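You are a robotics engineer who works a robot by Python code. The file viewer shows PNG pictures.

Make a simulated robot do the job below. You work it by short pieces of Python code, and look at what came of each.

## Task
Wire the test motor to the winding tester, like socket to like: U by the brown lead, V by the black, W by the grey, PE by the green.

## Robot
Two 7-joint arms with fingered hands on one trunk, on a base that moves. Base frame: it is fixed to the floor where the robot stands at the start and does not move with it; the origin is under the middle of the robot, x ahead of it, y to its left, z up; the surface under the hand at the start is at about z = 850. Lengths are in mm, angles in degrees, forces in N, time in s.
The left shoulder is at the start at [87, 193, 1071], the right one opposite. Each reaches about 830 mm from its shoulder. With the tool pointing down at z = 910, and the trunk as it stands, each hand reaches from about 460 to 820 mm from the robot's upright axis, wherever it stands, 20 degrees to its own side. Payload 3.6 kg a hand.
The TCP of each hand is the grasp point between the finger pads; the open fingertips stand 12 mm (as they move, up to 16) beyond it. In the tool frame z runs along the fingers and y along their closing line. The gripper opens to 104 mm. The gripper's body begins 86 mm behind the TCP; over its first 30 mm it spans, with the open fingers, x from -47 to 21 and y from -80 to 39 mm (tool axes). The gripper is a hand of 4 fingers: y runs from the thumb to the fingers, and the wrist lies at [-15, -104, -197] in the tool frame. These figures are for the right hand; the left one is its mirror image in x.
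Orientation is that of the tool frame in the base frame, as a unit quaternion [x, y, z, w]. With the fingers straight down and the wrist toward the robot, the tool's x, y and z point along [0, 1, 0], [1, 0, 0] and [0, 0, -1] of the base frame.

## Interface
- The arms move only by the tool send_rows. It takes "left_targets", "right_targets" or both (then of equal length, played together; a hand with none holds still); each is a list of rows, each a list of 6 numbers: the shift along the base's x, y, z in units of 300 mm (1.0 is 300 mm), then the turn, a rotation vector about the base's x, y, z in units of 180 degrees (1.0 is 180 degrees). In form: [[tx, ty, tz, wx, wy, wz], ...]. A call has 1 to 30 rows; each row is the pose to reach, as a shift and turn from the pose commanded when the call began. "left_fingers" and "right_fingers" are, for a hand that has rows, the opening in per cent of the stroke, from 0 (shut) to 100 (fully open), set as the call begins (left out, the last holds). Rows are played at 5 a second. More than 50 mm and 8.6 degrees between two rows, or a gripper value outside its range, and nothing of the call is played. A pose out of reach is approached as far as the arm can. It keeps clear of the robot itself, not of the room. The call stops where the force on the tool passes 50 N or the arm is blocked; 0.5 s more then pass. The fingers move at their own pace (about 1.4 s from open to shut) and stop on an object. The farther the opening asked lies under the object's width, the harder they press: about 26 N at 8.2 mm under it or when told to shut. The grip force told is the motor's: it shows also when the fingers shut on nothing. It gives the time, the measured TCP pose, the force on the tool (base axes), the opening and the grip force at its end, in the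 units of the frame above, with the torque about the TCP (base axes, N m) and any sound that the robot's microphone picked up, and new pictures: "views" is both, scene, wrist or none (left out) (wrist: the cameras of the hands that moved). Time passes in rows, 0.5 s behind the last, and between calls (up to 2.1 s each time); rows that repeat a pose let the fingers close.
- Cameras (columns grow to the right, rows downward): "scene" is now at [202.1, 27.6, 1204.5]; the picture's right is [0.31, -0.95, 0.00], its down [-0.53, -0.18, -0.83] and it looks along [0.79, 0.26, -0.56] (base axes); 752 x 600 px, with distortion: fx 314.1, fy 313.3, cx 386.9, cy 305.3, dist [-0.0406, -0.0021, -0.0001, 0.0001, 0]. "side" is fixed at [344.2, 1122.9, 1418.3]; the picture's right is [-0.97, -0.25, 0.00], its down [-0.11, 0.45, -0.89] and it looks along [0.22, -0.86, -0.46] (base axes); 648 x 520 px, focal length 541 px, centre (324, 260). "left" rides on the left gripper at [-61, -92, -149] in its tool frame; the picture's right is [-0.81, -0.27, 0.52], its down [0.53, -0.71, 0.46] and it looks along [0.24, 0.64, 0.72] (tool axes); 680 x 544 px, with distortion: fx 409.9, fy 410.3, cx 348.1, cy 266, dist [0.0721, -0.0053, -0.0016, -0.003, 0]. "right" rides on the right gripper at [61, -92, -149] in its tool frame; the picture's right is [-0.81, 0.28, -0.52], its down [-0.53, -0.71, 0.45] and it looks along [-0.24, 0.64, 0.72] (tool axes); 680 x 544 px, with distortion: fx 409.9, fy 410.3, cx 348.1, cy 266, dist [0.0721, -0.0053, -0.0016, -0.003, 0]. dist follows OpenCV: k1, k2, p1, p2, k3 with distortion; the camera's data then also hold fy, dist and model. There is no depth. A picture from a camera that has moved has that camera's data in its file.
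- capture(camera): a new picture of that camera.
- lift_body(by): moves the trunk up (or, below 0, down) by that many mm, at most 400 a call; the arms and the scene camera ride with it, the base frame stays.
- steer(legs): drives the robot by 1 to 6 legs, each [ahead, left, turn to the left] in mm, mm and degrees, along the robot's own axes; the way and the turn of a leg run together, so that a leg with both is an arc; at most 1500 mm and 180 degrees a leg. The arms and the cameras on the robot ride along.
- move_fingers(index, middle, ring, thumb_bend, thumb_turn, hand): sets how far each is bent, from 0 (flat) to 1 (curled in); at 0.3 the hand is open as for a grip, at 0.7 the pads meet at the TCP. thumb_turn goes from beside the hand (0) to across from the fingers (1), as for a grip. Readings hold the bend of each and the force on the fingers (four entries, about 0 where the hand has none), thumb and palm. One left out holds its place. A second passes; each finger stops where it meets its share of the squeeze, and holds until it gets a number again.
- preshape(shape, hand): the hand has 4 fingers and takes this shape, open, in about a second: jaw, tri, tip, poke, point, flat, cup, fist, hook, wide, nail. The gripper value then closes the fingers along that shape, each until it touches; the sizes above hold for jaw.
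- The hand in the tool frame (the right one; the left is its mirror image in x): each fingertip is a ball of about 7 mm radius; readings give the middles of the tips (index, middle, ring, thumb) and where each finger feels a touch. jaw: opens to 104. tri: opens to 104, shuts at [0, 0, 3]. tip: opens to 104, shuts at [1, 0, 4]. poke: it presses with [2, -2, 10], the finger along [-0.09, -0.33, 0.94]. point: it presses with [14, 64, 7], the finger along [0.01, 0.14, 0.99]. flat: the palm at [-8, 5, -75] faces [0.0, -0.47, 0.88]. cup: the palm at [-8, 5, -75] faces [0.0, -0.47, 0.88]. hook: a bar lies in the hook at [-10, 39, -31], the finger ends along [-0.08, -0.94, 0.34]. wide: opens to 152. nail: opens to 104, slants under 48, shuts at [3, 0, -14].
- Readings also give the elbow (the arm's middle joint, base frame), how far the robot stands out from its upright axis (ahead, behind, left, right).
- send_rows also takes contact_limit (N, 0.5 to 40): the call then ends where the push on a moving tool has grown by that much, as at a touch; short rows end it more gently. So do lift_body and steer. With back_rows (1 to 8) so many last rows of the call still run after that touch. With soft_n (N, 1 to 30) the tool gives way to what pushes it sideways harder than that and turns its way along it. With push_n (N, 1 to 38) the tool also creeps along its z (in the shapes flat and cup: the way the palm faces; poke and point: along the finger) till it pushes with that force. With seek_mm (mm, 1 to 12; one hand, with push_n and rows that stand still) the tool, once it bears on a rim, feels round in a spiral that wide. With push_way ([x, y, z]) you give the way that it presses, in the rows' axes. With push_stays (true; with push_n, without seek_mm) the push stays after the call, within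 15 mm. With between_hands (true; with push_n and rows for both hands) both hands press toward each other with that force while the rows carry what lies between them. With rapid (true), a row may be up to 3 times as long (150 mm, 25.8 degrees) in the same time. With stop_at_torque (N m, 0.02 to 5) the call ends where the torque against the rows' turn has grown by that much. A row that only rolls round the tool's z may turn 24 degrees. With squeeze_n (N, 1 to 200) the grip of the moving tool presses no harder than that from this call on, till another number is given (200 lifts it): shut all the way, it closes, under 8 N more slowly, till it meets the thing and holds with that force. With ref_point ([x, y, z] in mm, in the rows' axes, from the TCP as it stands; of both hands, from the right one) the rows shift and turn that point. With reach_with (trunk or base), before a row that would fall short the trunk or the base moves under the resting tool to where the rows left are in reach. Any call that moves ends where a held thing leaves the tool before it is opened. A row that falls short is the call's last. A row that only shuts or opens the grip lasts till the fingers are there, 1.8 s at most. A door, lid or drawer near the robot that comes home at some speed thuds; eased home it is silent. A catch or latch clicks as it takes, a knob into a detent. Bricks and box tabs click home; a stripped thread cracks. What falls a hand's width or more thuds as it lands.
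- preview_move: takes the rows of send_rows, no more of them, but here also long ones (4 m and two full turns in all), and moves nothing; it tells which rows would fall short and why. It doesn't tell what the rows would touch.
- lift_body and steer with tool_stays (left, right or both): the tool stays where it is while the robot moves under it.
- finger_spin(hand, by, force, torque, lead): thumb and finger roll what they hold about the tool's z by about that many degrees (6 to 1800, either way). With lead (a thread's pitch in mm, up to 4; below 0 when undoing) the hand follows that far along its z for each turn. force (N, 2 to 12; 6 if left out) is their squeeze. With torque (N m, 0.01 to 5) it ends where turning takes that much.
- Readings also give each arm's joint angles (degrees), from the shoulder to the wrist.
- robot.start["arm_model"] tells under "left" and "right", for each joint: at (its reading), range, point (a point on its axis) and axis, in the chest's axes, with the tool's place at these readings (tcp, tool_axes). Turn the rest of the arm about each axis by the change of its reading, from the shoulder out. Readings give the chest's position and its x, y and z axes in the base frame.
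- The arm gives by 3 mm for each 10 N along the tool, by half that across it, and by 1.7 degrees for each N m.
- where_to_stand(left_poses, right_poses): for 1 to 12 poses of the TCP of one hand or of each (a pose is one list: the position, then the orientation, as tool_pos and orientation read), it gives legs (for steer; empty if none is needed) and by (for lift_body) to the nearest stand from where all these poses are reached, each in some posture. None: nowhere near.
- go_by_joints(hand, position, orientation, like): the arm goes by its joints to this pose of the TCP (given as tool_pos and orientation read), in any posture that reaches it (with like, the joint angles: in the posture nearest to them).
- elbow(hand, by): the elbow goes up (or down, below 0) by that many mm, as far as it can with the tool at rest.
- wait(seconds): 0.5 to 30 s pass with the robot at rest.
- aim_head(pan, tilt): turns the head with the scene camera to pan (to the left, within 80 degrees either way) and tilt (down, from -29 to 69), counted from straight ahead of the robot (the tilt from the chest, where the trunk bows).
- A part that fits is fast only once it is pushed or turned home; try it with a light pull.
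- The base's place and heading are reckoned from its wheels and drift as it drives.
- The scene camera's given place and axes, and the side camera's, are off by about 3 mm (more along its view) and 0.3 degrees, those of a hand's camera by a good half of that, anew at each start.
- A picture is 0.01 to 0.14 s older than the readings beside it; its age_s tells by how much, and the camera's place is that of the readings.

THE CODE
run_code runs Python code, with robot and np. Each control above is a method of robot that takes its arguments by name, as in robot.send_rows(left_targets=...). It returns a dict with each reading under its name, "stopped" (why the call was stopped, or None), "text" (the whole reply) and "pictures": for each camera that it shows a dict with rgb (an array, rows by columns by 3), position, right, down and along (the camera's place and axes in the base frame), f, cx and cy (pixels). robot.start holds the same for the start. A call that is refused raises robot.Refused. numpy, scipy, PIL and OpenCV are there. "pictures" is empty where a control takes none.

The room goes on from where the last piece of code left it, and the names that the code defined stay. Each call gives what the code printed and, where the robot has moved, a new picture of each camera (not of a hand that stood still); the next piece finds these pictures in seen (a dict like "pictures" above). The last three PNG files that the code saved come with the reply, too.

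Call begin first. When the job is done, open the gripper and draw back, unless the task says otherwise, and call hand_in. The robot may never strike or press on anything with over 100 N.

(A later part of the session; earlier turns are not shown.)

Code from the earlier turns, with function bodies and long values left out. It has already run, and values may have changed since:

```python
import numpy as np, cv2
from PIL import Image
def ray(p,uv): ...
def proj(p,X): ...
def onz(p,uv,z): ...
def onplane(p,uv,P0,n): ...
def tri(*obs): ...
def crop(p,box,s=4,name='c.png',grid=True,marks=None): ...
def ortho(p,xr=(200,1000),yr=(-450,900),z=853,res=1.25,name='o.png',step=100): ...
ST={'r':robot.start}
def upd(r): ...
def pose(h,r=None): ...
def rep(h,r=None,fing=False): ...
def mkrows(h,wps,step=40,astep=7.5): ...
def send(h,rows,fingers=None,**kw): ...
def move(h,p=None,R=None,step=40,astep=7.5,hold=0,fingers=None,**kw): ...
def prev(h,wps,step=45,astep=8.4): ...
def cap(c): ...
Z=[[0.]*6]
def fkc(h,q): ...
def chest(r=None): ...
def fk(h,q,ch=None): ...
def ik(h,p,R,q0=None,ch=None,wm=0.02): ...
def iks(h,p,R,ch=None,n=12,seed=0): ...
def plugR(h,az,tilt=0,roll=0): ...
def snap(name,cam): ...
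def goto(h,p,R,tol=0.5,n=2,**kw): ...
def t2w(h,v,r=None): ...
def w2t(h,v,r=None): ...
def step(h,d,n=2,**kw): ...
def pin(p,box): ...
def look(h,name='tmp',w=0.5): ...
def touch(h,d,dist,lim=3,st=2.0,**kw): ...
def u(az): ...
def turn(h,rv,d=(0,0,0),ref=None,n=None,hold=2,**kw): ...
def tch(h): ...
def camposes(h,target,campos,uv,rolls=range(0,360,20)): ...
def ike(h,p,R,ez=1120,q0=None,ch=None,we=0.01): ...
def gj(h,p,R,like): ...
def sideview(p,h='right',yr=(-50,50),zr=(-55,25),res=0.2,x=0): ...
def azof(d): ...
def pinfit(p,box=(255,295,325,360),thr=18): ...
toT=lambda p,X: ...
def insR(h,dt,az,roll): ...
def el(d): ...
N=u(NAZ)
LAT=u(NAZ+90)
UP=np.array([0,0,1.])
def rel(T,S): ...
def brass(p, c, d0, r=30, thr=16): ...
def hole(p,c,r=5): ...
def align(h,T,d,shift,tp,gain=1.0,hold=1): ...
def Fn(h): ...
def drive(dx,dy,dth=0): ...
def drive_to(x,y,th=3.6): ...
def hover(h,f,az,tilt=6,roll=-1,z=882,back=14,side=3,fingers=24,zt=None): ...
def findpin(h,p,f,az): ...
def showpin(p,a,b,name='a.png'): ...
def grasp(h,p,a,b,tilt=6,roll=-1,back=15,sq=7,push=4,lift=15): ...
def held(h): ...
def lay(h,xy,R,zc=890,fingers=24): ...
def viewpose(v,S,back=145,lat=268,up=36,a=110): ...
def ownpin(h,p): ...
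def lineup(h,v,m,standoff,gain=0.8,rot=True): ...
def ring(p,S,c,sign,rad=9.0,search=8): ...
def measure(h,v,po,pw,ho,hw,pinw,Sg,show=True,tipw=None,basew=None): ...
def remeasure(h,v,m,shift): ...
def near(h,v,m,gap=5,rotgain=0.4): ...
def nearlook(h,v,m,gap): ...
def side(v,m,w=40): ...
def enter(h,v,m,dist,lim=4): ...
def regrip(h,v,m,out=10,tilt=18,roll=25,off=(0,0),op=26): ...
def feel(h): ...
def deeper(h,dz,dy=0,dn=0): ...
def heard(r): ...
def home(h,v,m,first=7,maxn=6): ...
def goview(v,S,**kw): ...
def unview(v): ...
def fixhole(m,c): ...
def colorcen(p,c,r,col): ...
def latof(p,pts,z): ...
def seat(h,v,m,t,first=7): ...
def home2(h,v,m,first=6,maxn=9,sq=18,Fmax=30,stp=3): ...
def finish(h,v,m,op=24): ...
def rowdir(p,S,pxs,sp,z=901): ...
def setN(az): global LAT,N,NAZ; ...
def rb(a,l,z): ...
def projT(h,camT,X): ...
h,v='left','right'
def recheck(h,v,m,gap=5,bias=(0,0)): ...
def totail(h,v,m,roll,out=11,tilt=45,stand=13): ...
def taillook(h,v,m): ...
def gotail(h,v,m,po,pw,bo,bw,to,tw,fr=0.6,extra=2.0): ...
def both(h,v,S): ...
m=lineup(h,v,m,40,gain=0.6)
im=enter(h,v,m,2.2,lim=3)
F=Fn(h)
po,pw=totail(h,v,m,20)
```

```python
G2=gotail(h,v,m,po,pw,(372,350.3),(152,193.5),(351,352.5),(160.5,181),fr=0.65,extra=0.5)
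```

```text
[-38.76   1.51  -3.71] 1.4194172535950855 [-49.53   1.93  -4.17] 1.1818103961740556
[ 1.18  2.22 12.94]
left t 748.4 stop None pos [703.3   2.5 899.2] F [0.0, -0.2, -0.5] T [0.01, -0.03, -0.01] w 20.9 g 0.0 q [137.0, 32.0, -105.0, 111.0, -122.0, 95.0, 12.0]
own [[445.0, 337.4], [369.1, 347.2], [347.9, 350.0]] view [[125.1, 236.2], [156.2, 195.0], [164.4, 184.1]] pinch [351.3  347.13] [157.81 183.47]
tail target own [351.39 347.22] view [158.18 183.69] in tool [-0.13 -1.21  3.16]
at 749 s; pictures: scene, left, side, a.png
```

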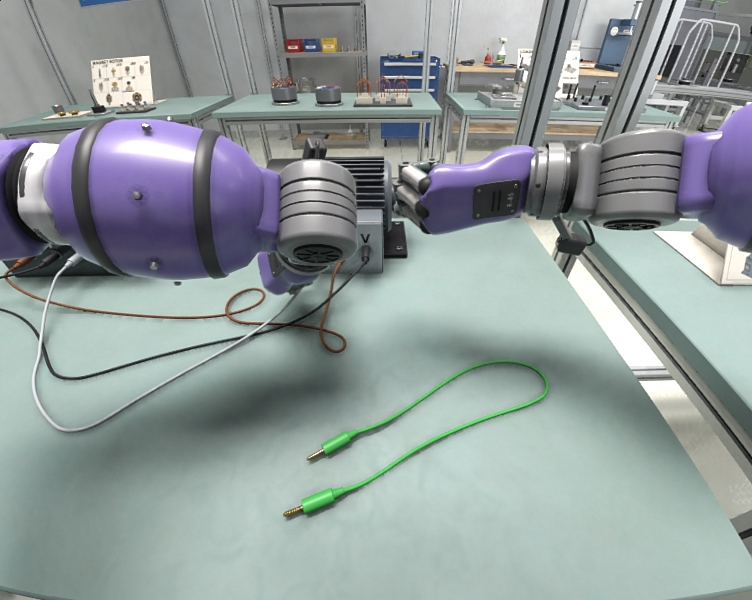

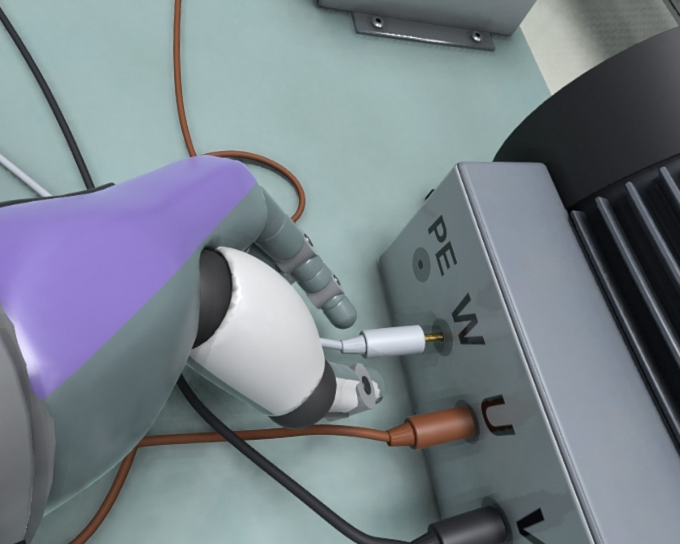

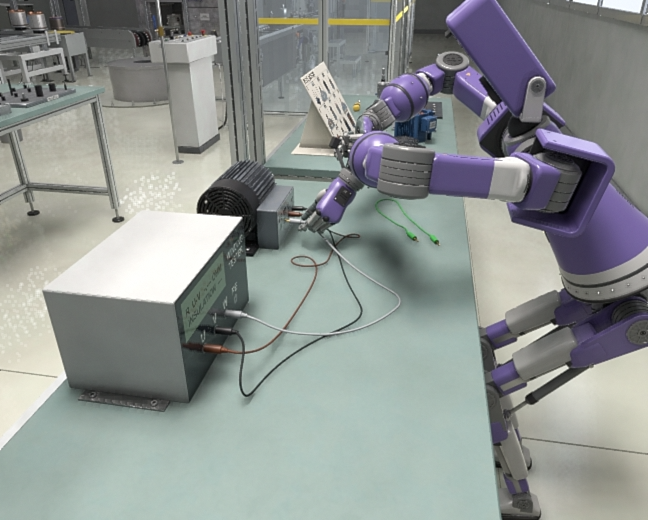

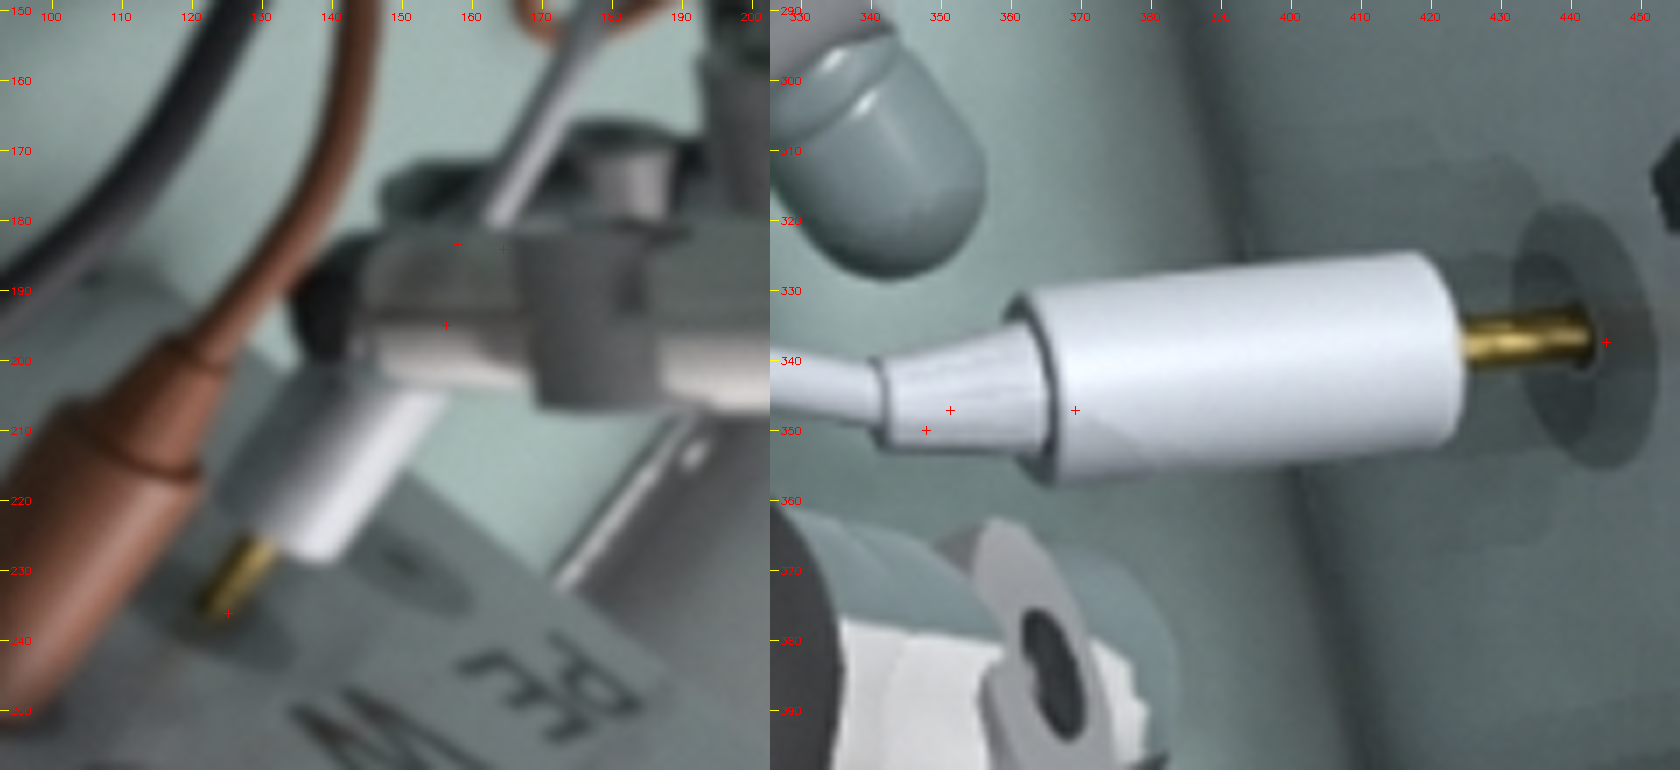

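```python
t=feel(h);po,pw=taillook(h,v,m)
```

```text
left t 753.6 stop None pos [702.8   2.6 899.4] F [-1.5, 0.3, -0.2] T [-0.03, -0.05, 0.0] w 1.6 g 3.1 q [137.0, 32.0, -105.0, 111.0, -122.0, 95.0, 13.0]
touch [[-2.9333333333333336, 5.2, 5.166666666666667], [-1.8333333333333333, -3.766666666666667, 3.733333333333333]] [-0.9, 8.9, 5.4] [0.4, -10.5, 3.4] [4.4, 0.0, 0.1, 0.0, 3.8, 0.1]
own [[445.8, 337.4], [370.1, 347.2], [348.9, 350.0]] view [[124.9, 236.2], [156.0, 195.0], [164.1, 184.1]] pinch [351.3  347.13] [158.18 183.13]
at 754 s; pictures: scene, left, side, a.png
```

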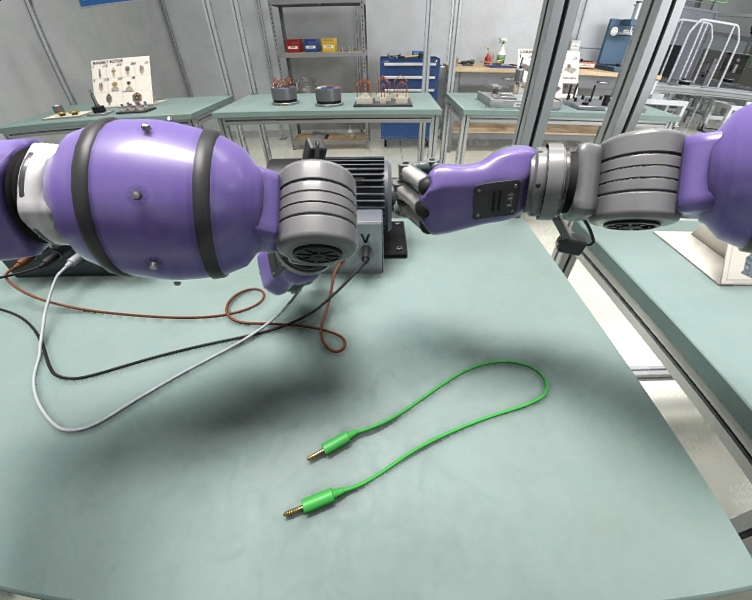

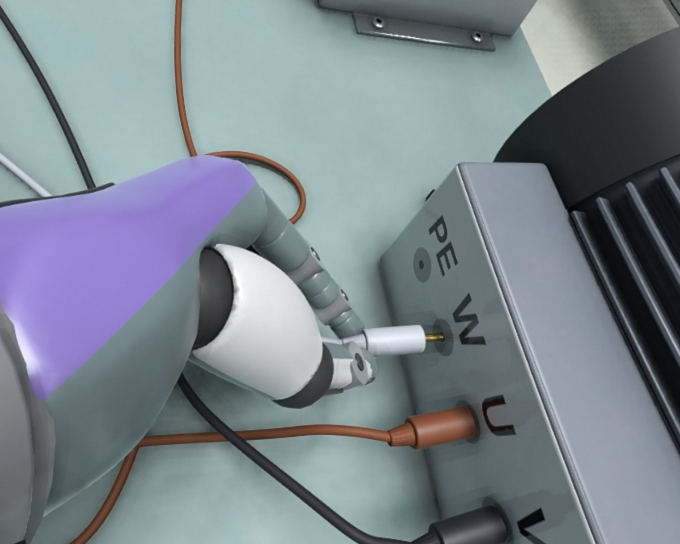

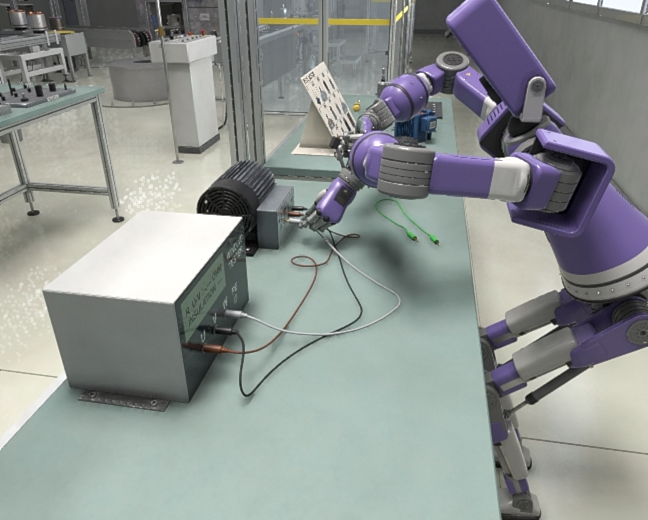

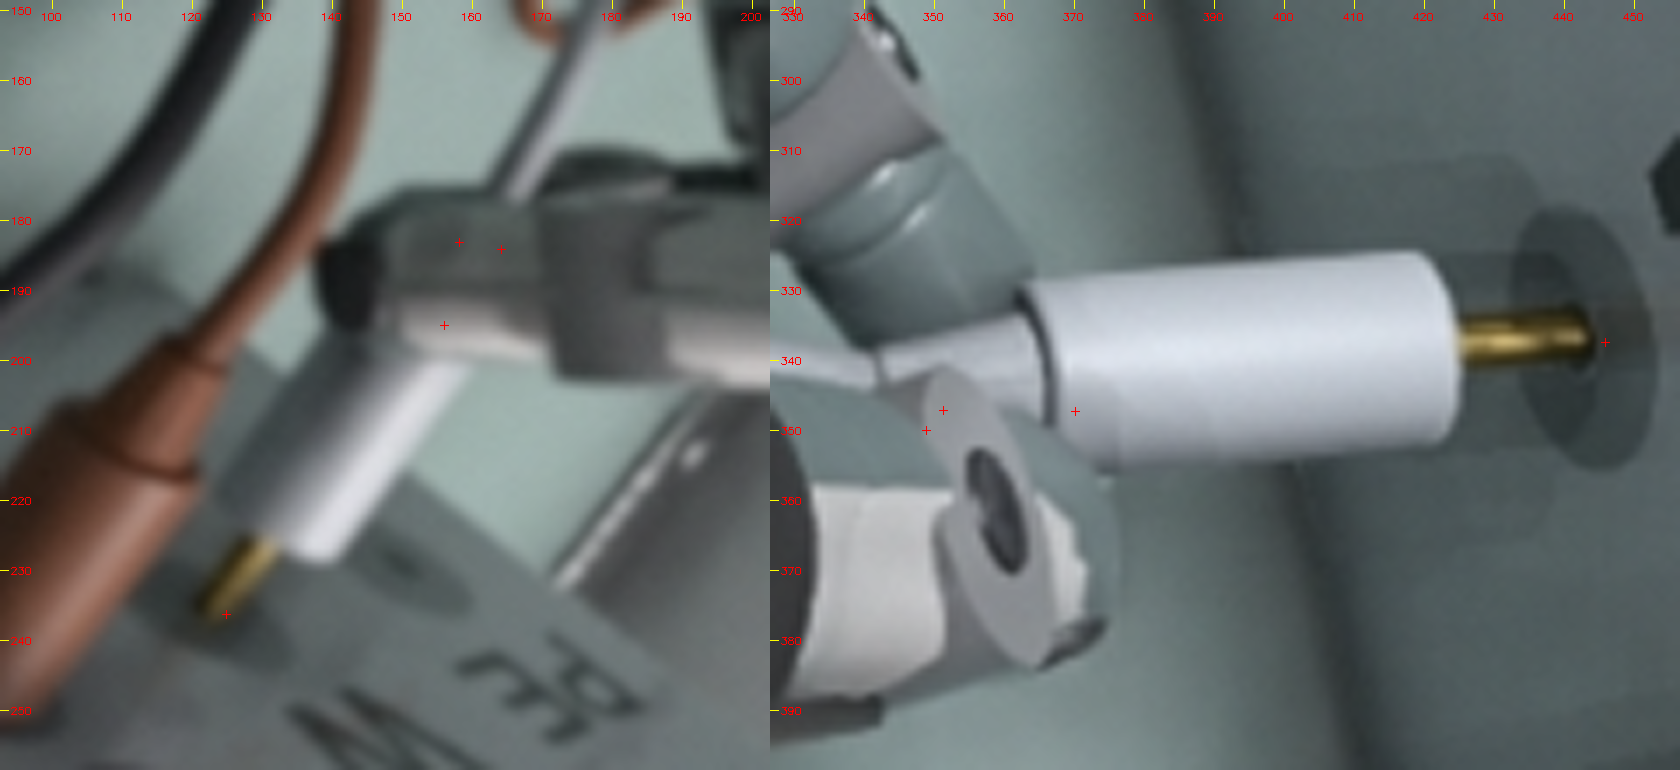

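```python
turn(h,[0,0,0],1.2*UP+1.0*N-0.5*LAT,n=1,hold=1)
sn=home2(h,v,m);print(sn)
```

```text
left t 756.7 stop None pos [703.9   0.9 900.3] F [-2.8, -0.1, -0.5] T [0.02, 0.07, 0.05] w 1.3 g 18.4 q [137.0, 32.0, -106.0, 110.0, -122.0, 94.0, 13.0]
[[-2.0, 5.0, 3.3], None, None, [-1.1, -2.4, 2.8]]
None [4.97 1.39 0.2 ] F [-4.41  1.07 -0.65] g 17.9 [[-2.4, 4.9, 5.8], [-0.9, -2.8, 3.0]] []
None [ 6.24  1.05 -0.8 ] F [-10.13  -0.49   0.05] g 17.9 [[-2.3, 5.0, 5.5], [0.2, -2.6, 3.1]] []
None [ 7.24  1.95 -1.  ] F [-16.94  -0.38  -0.25] g 17.6 [[-3.5, 6.4, 5.0], [0.0, -3.1, 2.7]] []
None [ 7.65  2.01 -1.3 ] F [-21.62  -0.23  -0.53] g 17.9 [[-3.2, 6.0, 5.1], [-0.5, -3.4, 1.7]] []
None [ 7.03  1.87 -2.  ] F [-28.39   0.05  -0.94] g 17.7 [[-2.7, 6.3, 5.2], [0.1, -2.8, 2.1]] []
None [ 8.64  1.81 -0.1 ] F [-32.81  -0.1   -1.16] g 18.0 [[-2.5, 5.8, 5.4], [0.9, -2.8, 2.4]] []
False
at 767 s; pictures: scene, left, side, b.png
```

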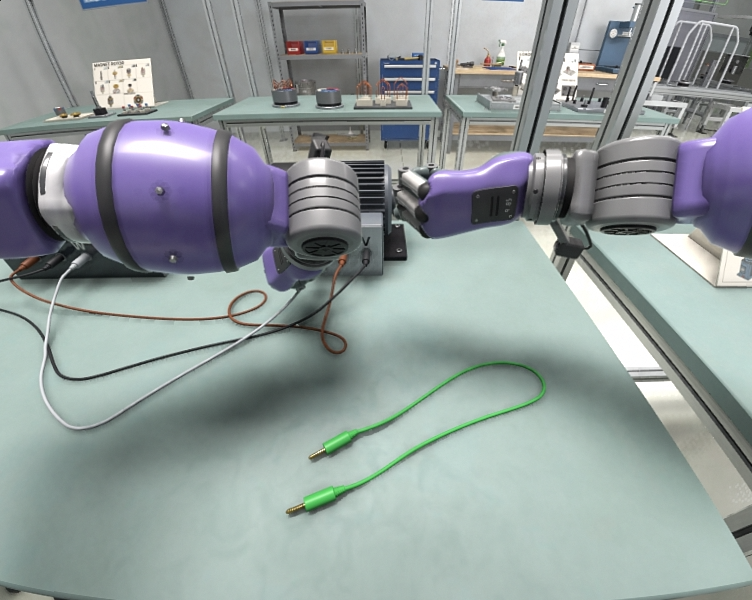

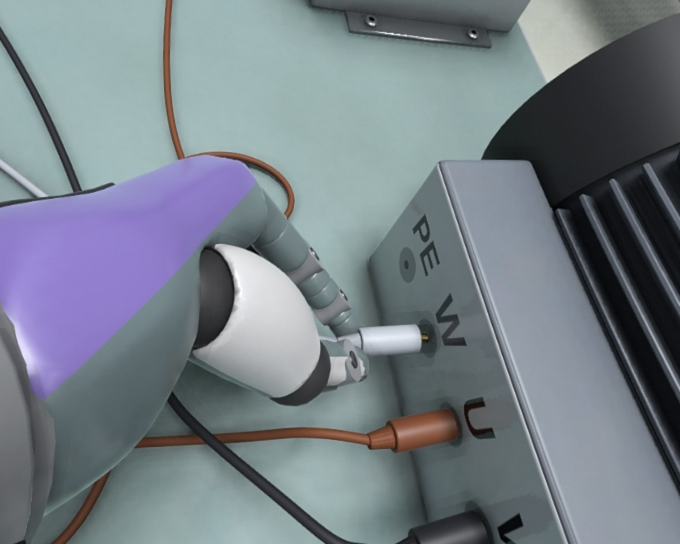

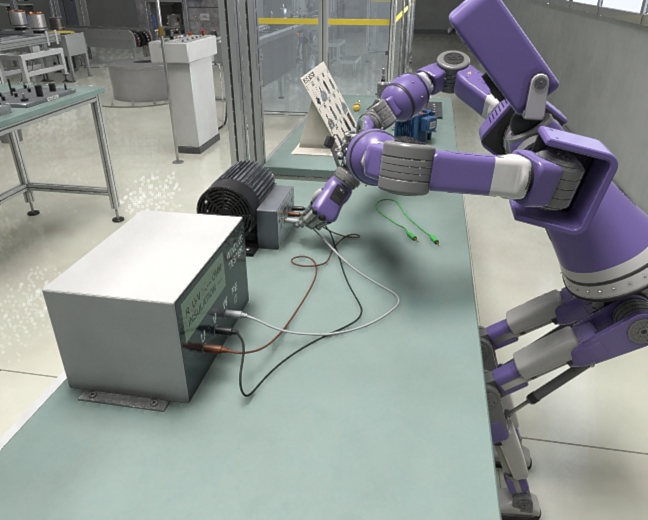

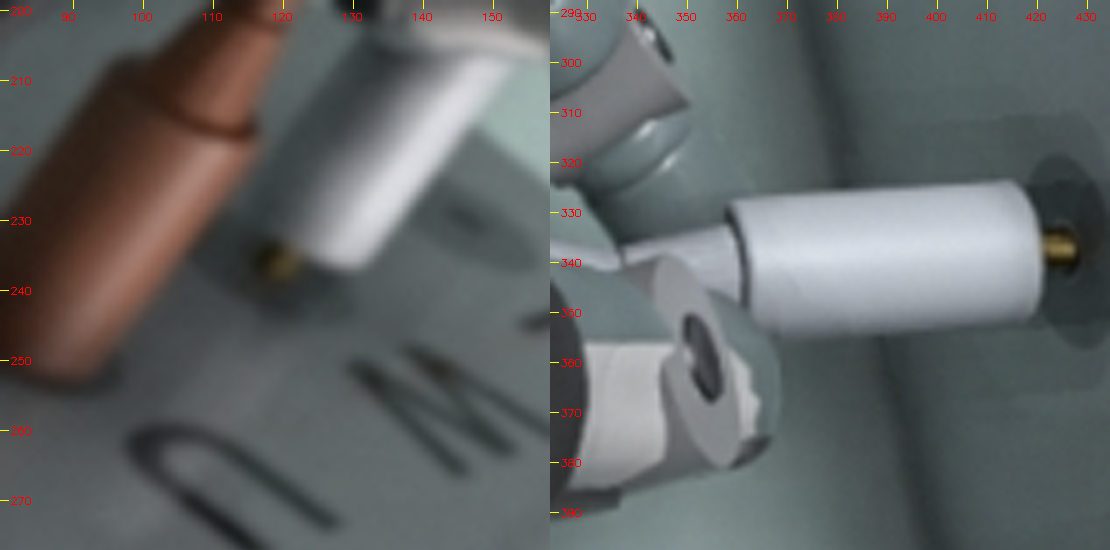

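```python
turn(h,[0,0,0],-12*N,n=4,hold=1);print(Fn(h),ST['r'][h+'_mean force'],tch(h))
pw=look(v);po=look(h,w=0);S=m['S']
pts=[S,S-4*N,S-32*N,S-42*N]
print(proj(po,pts),proj(pw,pts))
A=crop(pw,(90,170,180,260),8,None,marks=list(proj(pw,pts)));B=crop(po,(335,295,455,385),8,None,marks=list(proj(po,pts)))
Image.fromarray(np.hstack([A,B])).save('a.png')
```

```text
-10.934184097135999 [-10.78, -2.04, -1.86] [[-2.8, 5.6, 4.5], None, None, [-0.5, -2.6, 2.0]]
[[430.67 338.45]
 [423.1  339.38]
 [367.15 346.37]
 [345.78 349.08]] [[124.55 235.62]
 [127.7  231.5 ]
 [150.06 202.1 ]
 [158.15 191.36]]
at 769 s; pictures: scene, side, a.png
```

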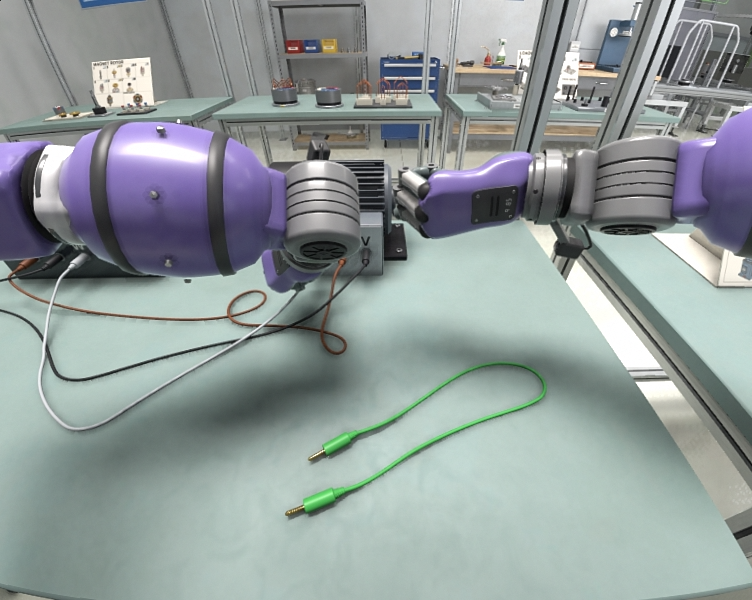

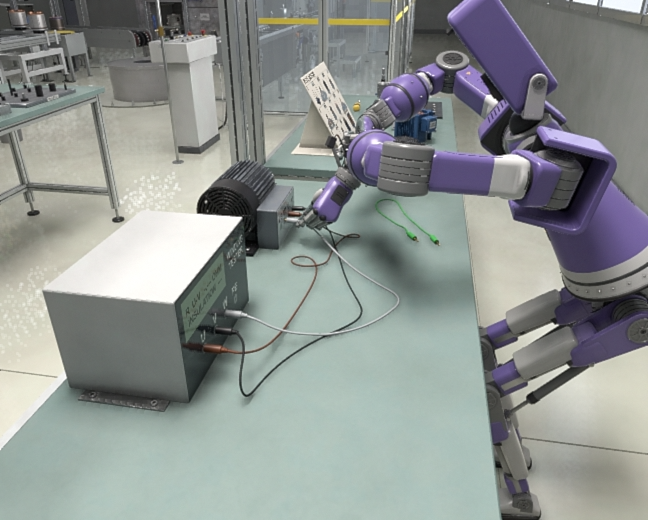

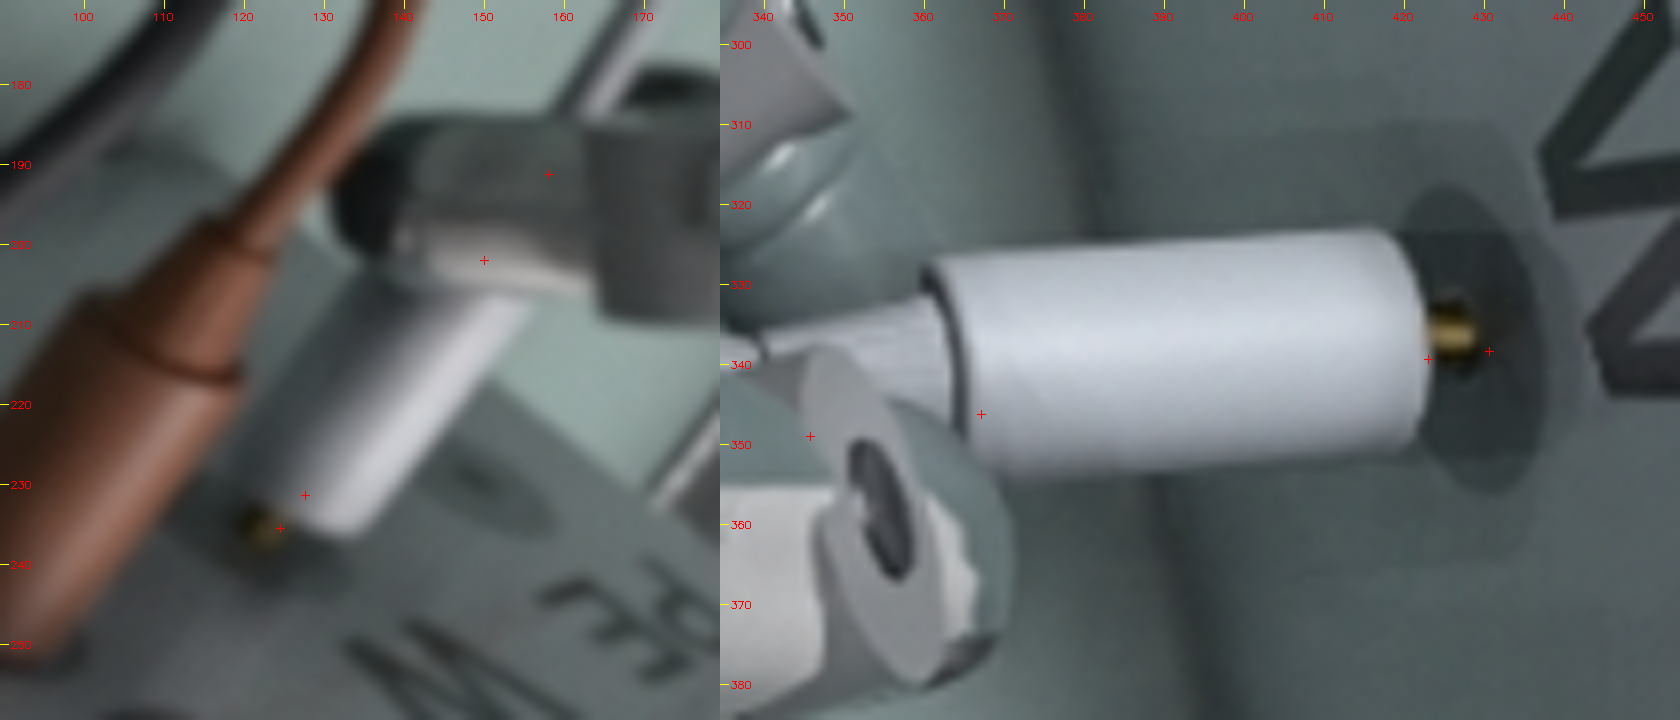

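```python
def Fv(h,s=0.8):
    r=upd(robot.wait(seconds=s));return rel(np.zeros(3),np.array(r[h+'_mean force']))
turn(h,[0,0,0],-4*N-1.5*LAT-0.5*UP,n=2,hold=1);print(Fv(h),tch(h))
pw=look(v);po=look(h,w=0)
A=crop(pw,(90,170,180,260),8,None,marks=list(proj(pw,pts)));B=crop(po,(335,295,455,385),8,None,marks=list(proj(po,pts)))
Image.fromarray(np.hstack([A,B])).save('a.png');print(proj(po,pts),proj(pw,pts))
```

```text
[-2.34  0.03 -1.12] [[-3.0, 5.0, 4.3], None, None, [-0.7, -2.6, 1.8]]
[[432.64 333.99]
 [425.14 334.89]
 [369.76 341.68]
 [348.6  344.32]] [[126.22 235.97]
 [129.37 231.83]
 [151.66 202.35]
 [159.74 191.58]]
at 771 s; pictures: scene, side, a.png
```

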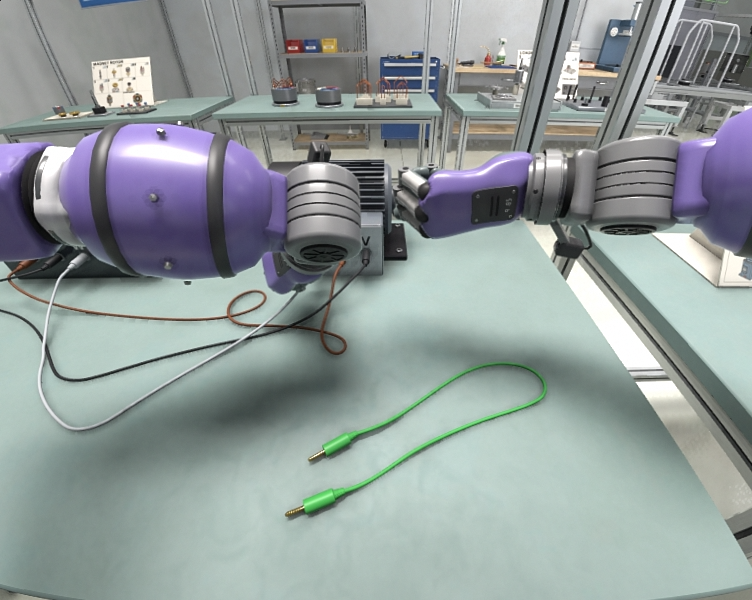

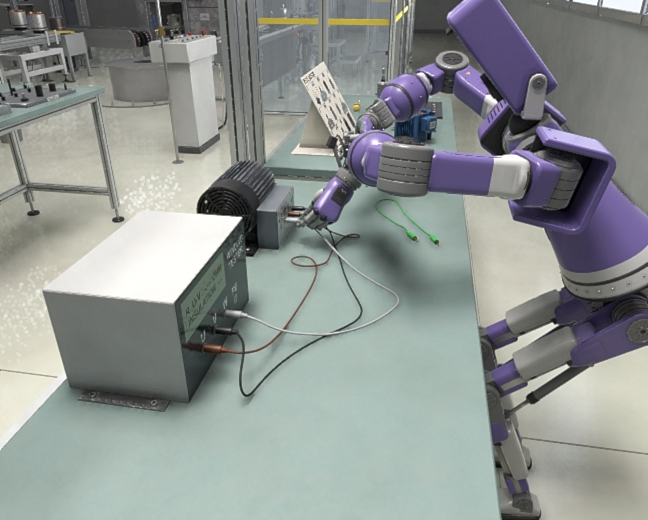

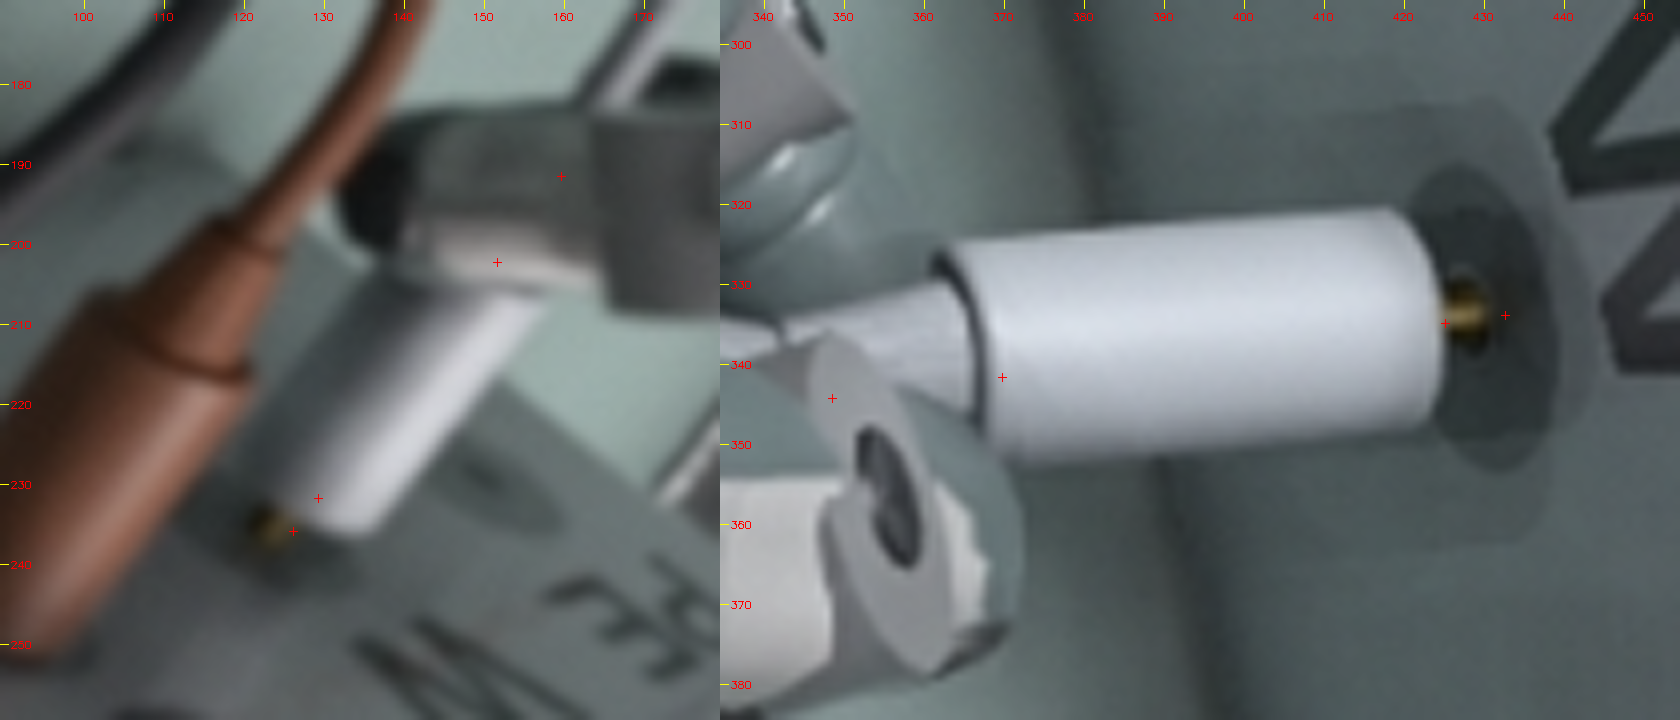

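```python
turn(h,[0,0,0],-0.8*LAT,n=1,hold=0)
sn=home2(h,v,m,first=8,maxn=9,sq=20,Fmax=40,stp=2.5);print(sn)
```

```text
left t 772.8 stop None pos [710.    0.2 896.6] F [-3.5, -2.9, -7.2] T [0.0, 0.05, 0.1] w 1.8 g 20.0 q [136.0, 31.0, -105.0, 109.0, -123.0, 94.0, 12.0]
[[-3.2, 3.1, 1.2], None, None, [-1.0, -1.1, -3.7]]
None [ 0.47 -1.26 -0.3 ] F [-17.39  -1.48  -8.14] g 19.4 [[-4.5, 3.4, 2.1], [-0.5, -0.8, -5.5]] []
False
at 776 s; pictures: scene, left, side, b.png
```

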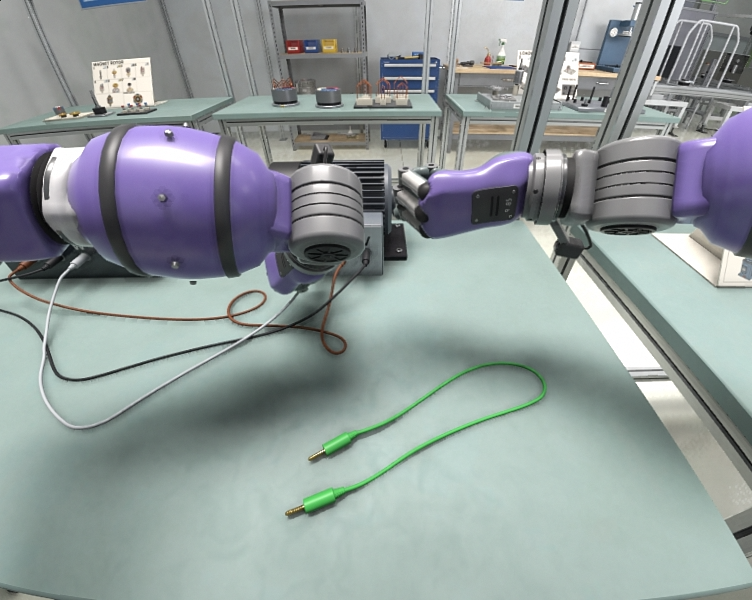

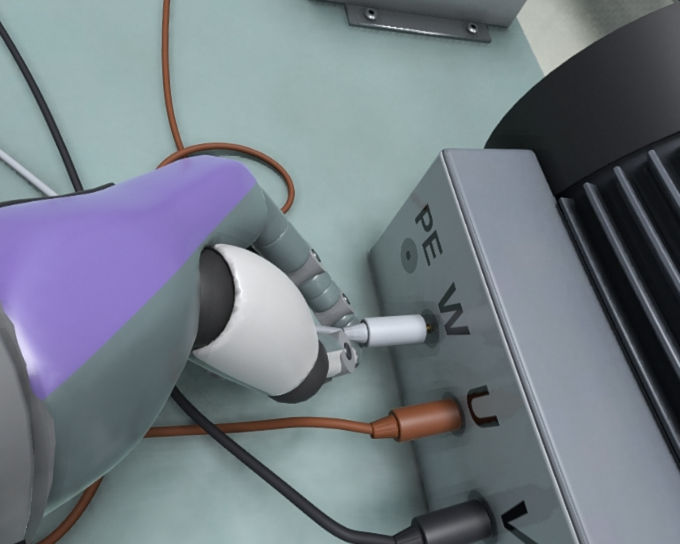

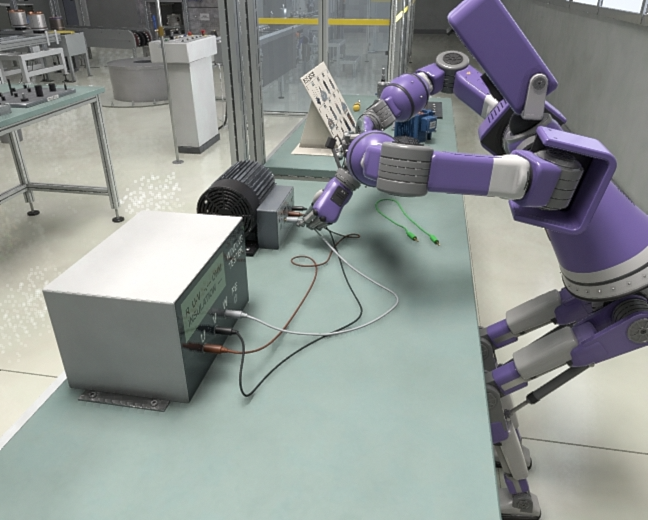

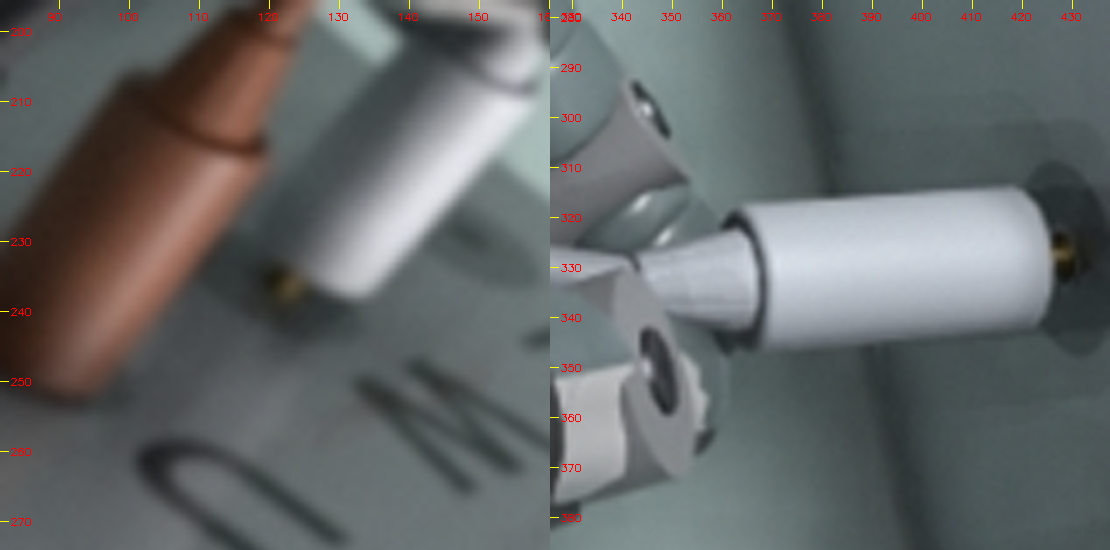

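```python
turn(h,[0,0,0],-8*N,n=2,hold=0);send(h,Z*5,fingers=20);rep(h);print(Fv(h))
R=pose(h)[1];turn(h,[0,0,0],R.apply([0,0,-10]),n=2,hold=1)
pw=look(v);po=look(h,w=0);pin_=po['tp']+po['tR'].apply([0,-1,3.4])
A=crop(pw,(100,160,190,250),8,None,marks=list(proj(pw,pts))+[proj(pw,pin_)]);B=crop(po,(335,295,455,385),8,None,marks=list(proj(po,pts))+[proj(po,pin_)])
Image.fromarray(np.hstack([A,B])).save('a.png');print(proj(po,pts),proj(pw,pts),proj(pw,pin_))
```

```text
left t 779.2 stop None pos [711.2  -0.7 893.2] F [-0.8, -0.6, 0.6] T [-0.04, 0.01, 0.01] w 20.7 g 0.0 q [136.0, 30.0, -105.0, 109.0, -123.0, 94.0, 12.0]
[0.39 0.04 0.09]
[[437.96 337.95]
 [430.78 338.87]
 [377.91 345.69]
 [357.8  348.34]] [[126.04 235.6 ]
 [129.21 231.47]
 [151.66 202.01]
 [159.8  191.25]] [166.5  189.62]
at 781 s; pictures: scene, left, side, a.png
```

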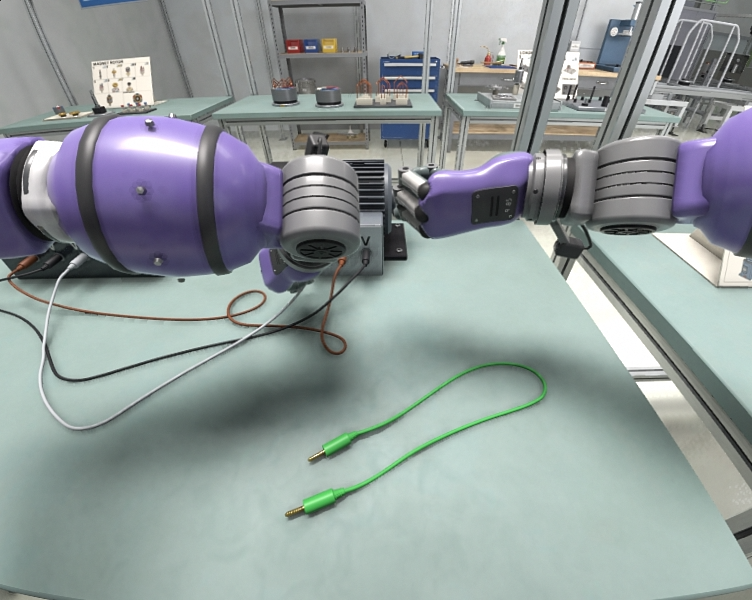

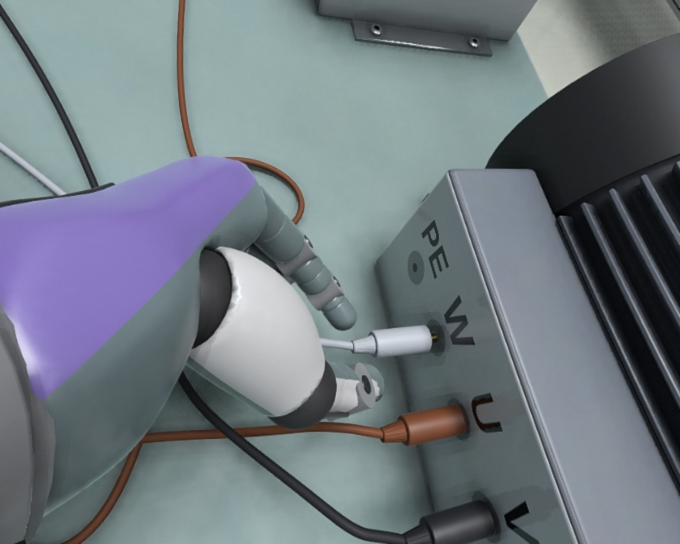

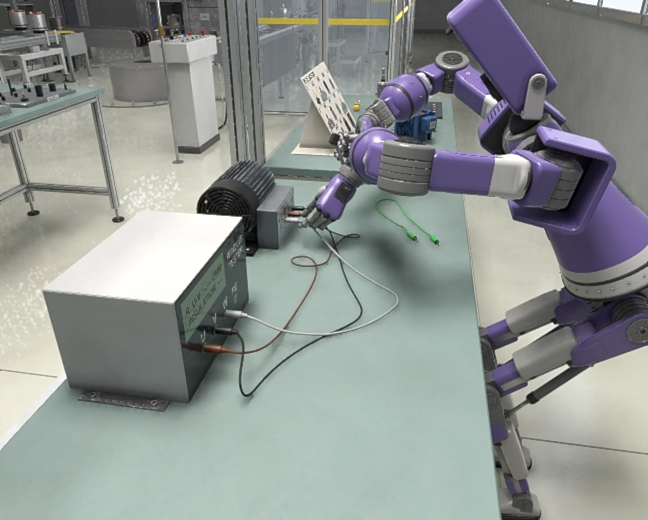

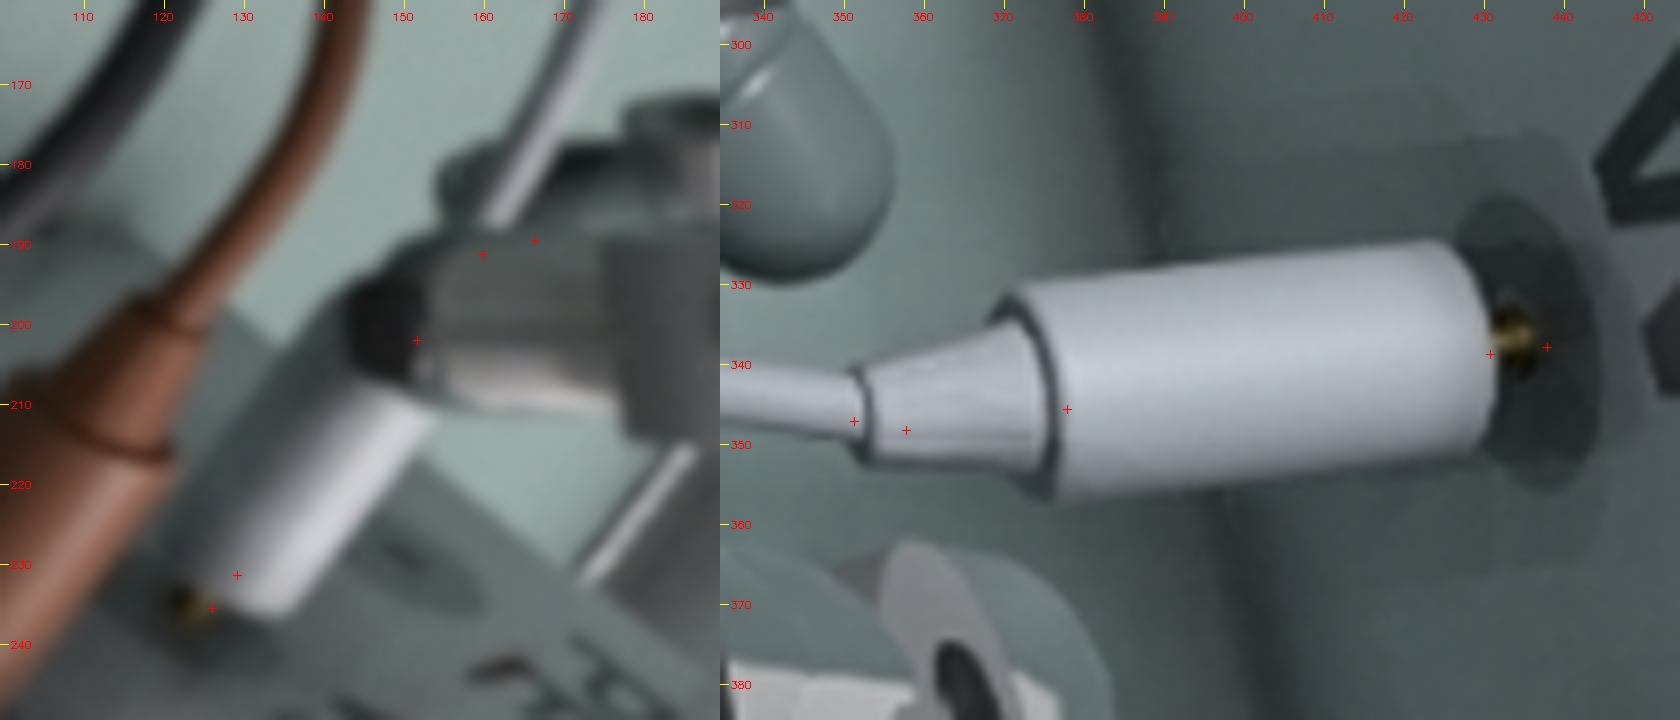

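```python
G2=gotail(h,v,m,po,pw,(373.5,344),(147.6,202.5),(352.5,346.5),(156.3,191.3),fr=0.62,extra=-0.3)
t=feel(h);print(Fv(h));po,pw=taillook(h,v,m)
```

```text
[-31.08   1.3   -2.8 ] 1.711809540374852 [-41.66   1.36  -2.62] 1.7372089344866144
[-2.59  2.22  8.9 ]
left t 782.9 stop None pos [710.3   2.4 901. ] F [-1.0, -0.5, -0.5] T [-0.01, -0.01, 0.01] w 20.7 g 0.0 q [136.0, 31.0, -105.0, 109.0, -122.0, 94.0, 11.0]
own [[431.1, 338.2], [353.6, 348.2], [331.9, 351.1]] view [[126.0, 235.6], [157.3, 194.5], [165.5, 183.6]] pinch [351.3  347.13] [154.83 191.77]
tail target own [354.11 346.32] view [153.96 193.3 ] in tool [-1.07 -0.87  4.25]
left t 788.0 stop None pos [710.    2.4 901.2] F [-3.4, 0.5, 0.2] T [-0.04, -0.02, 0.02] w 4.4 g 4.6 q [136.0, 31.0, -105.0, 109.0, -123.0, 94.0, 12.0]
touch [[-3.1, 5.133333333333333, 5.8], [-2.333333333333333, -6.033333333333334, 4.666666666666667]] [-0.8, 7.7, 3.7] [0.4, -11.2, 3.8] [4.4, 0.0, 0.1, 0.0, 5.0, 0.1]
[-3.11  0.    0.44]
own [[430.1, 339.4], [352.6, 349.1], [330.9, 351.9]] view [[125.6, 235.7], [157.0, 194.6], [165.1, 183.8]] pinch [351.3  347.13] [154.12 192.4 ]
at 789 s; pictures: scene, left, side, a.png
```

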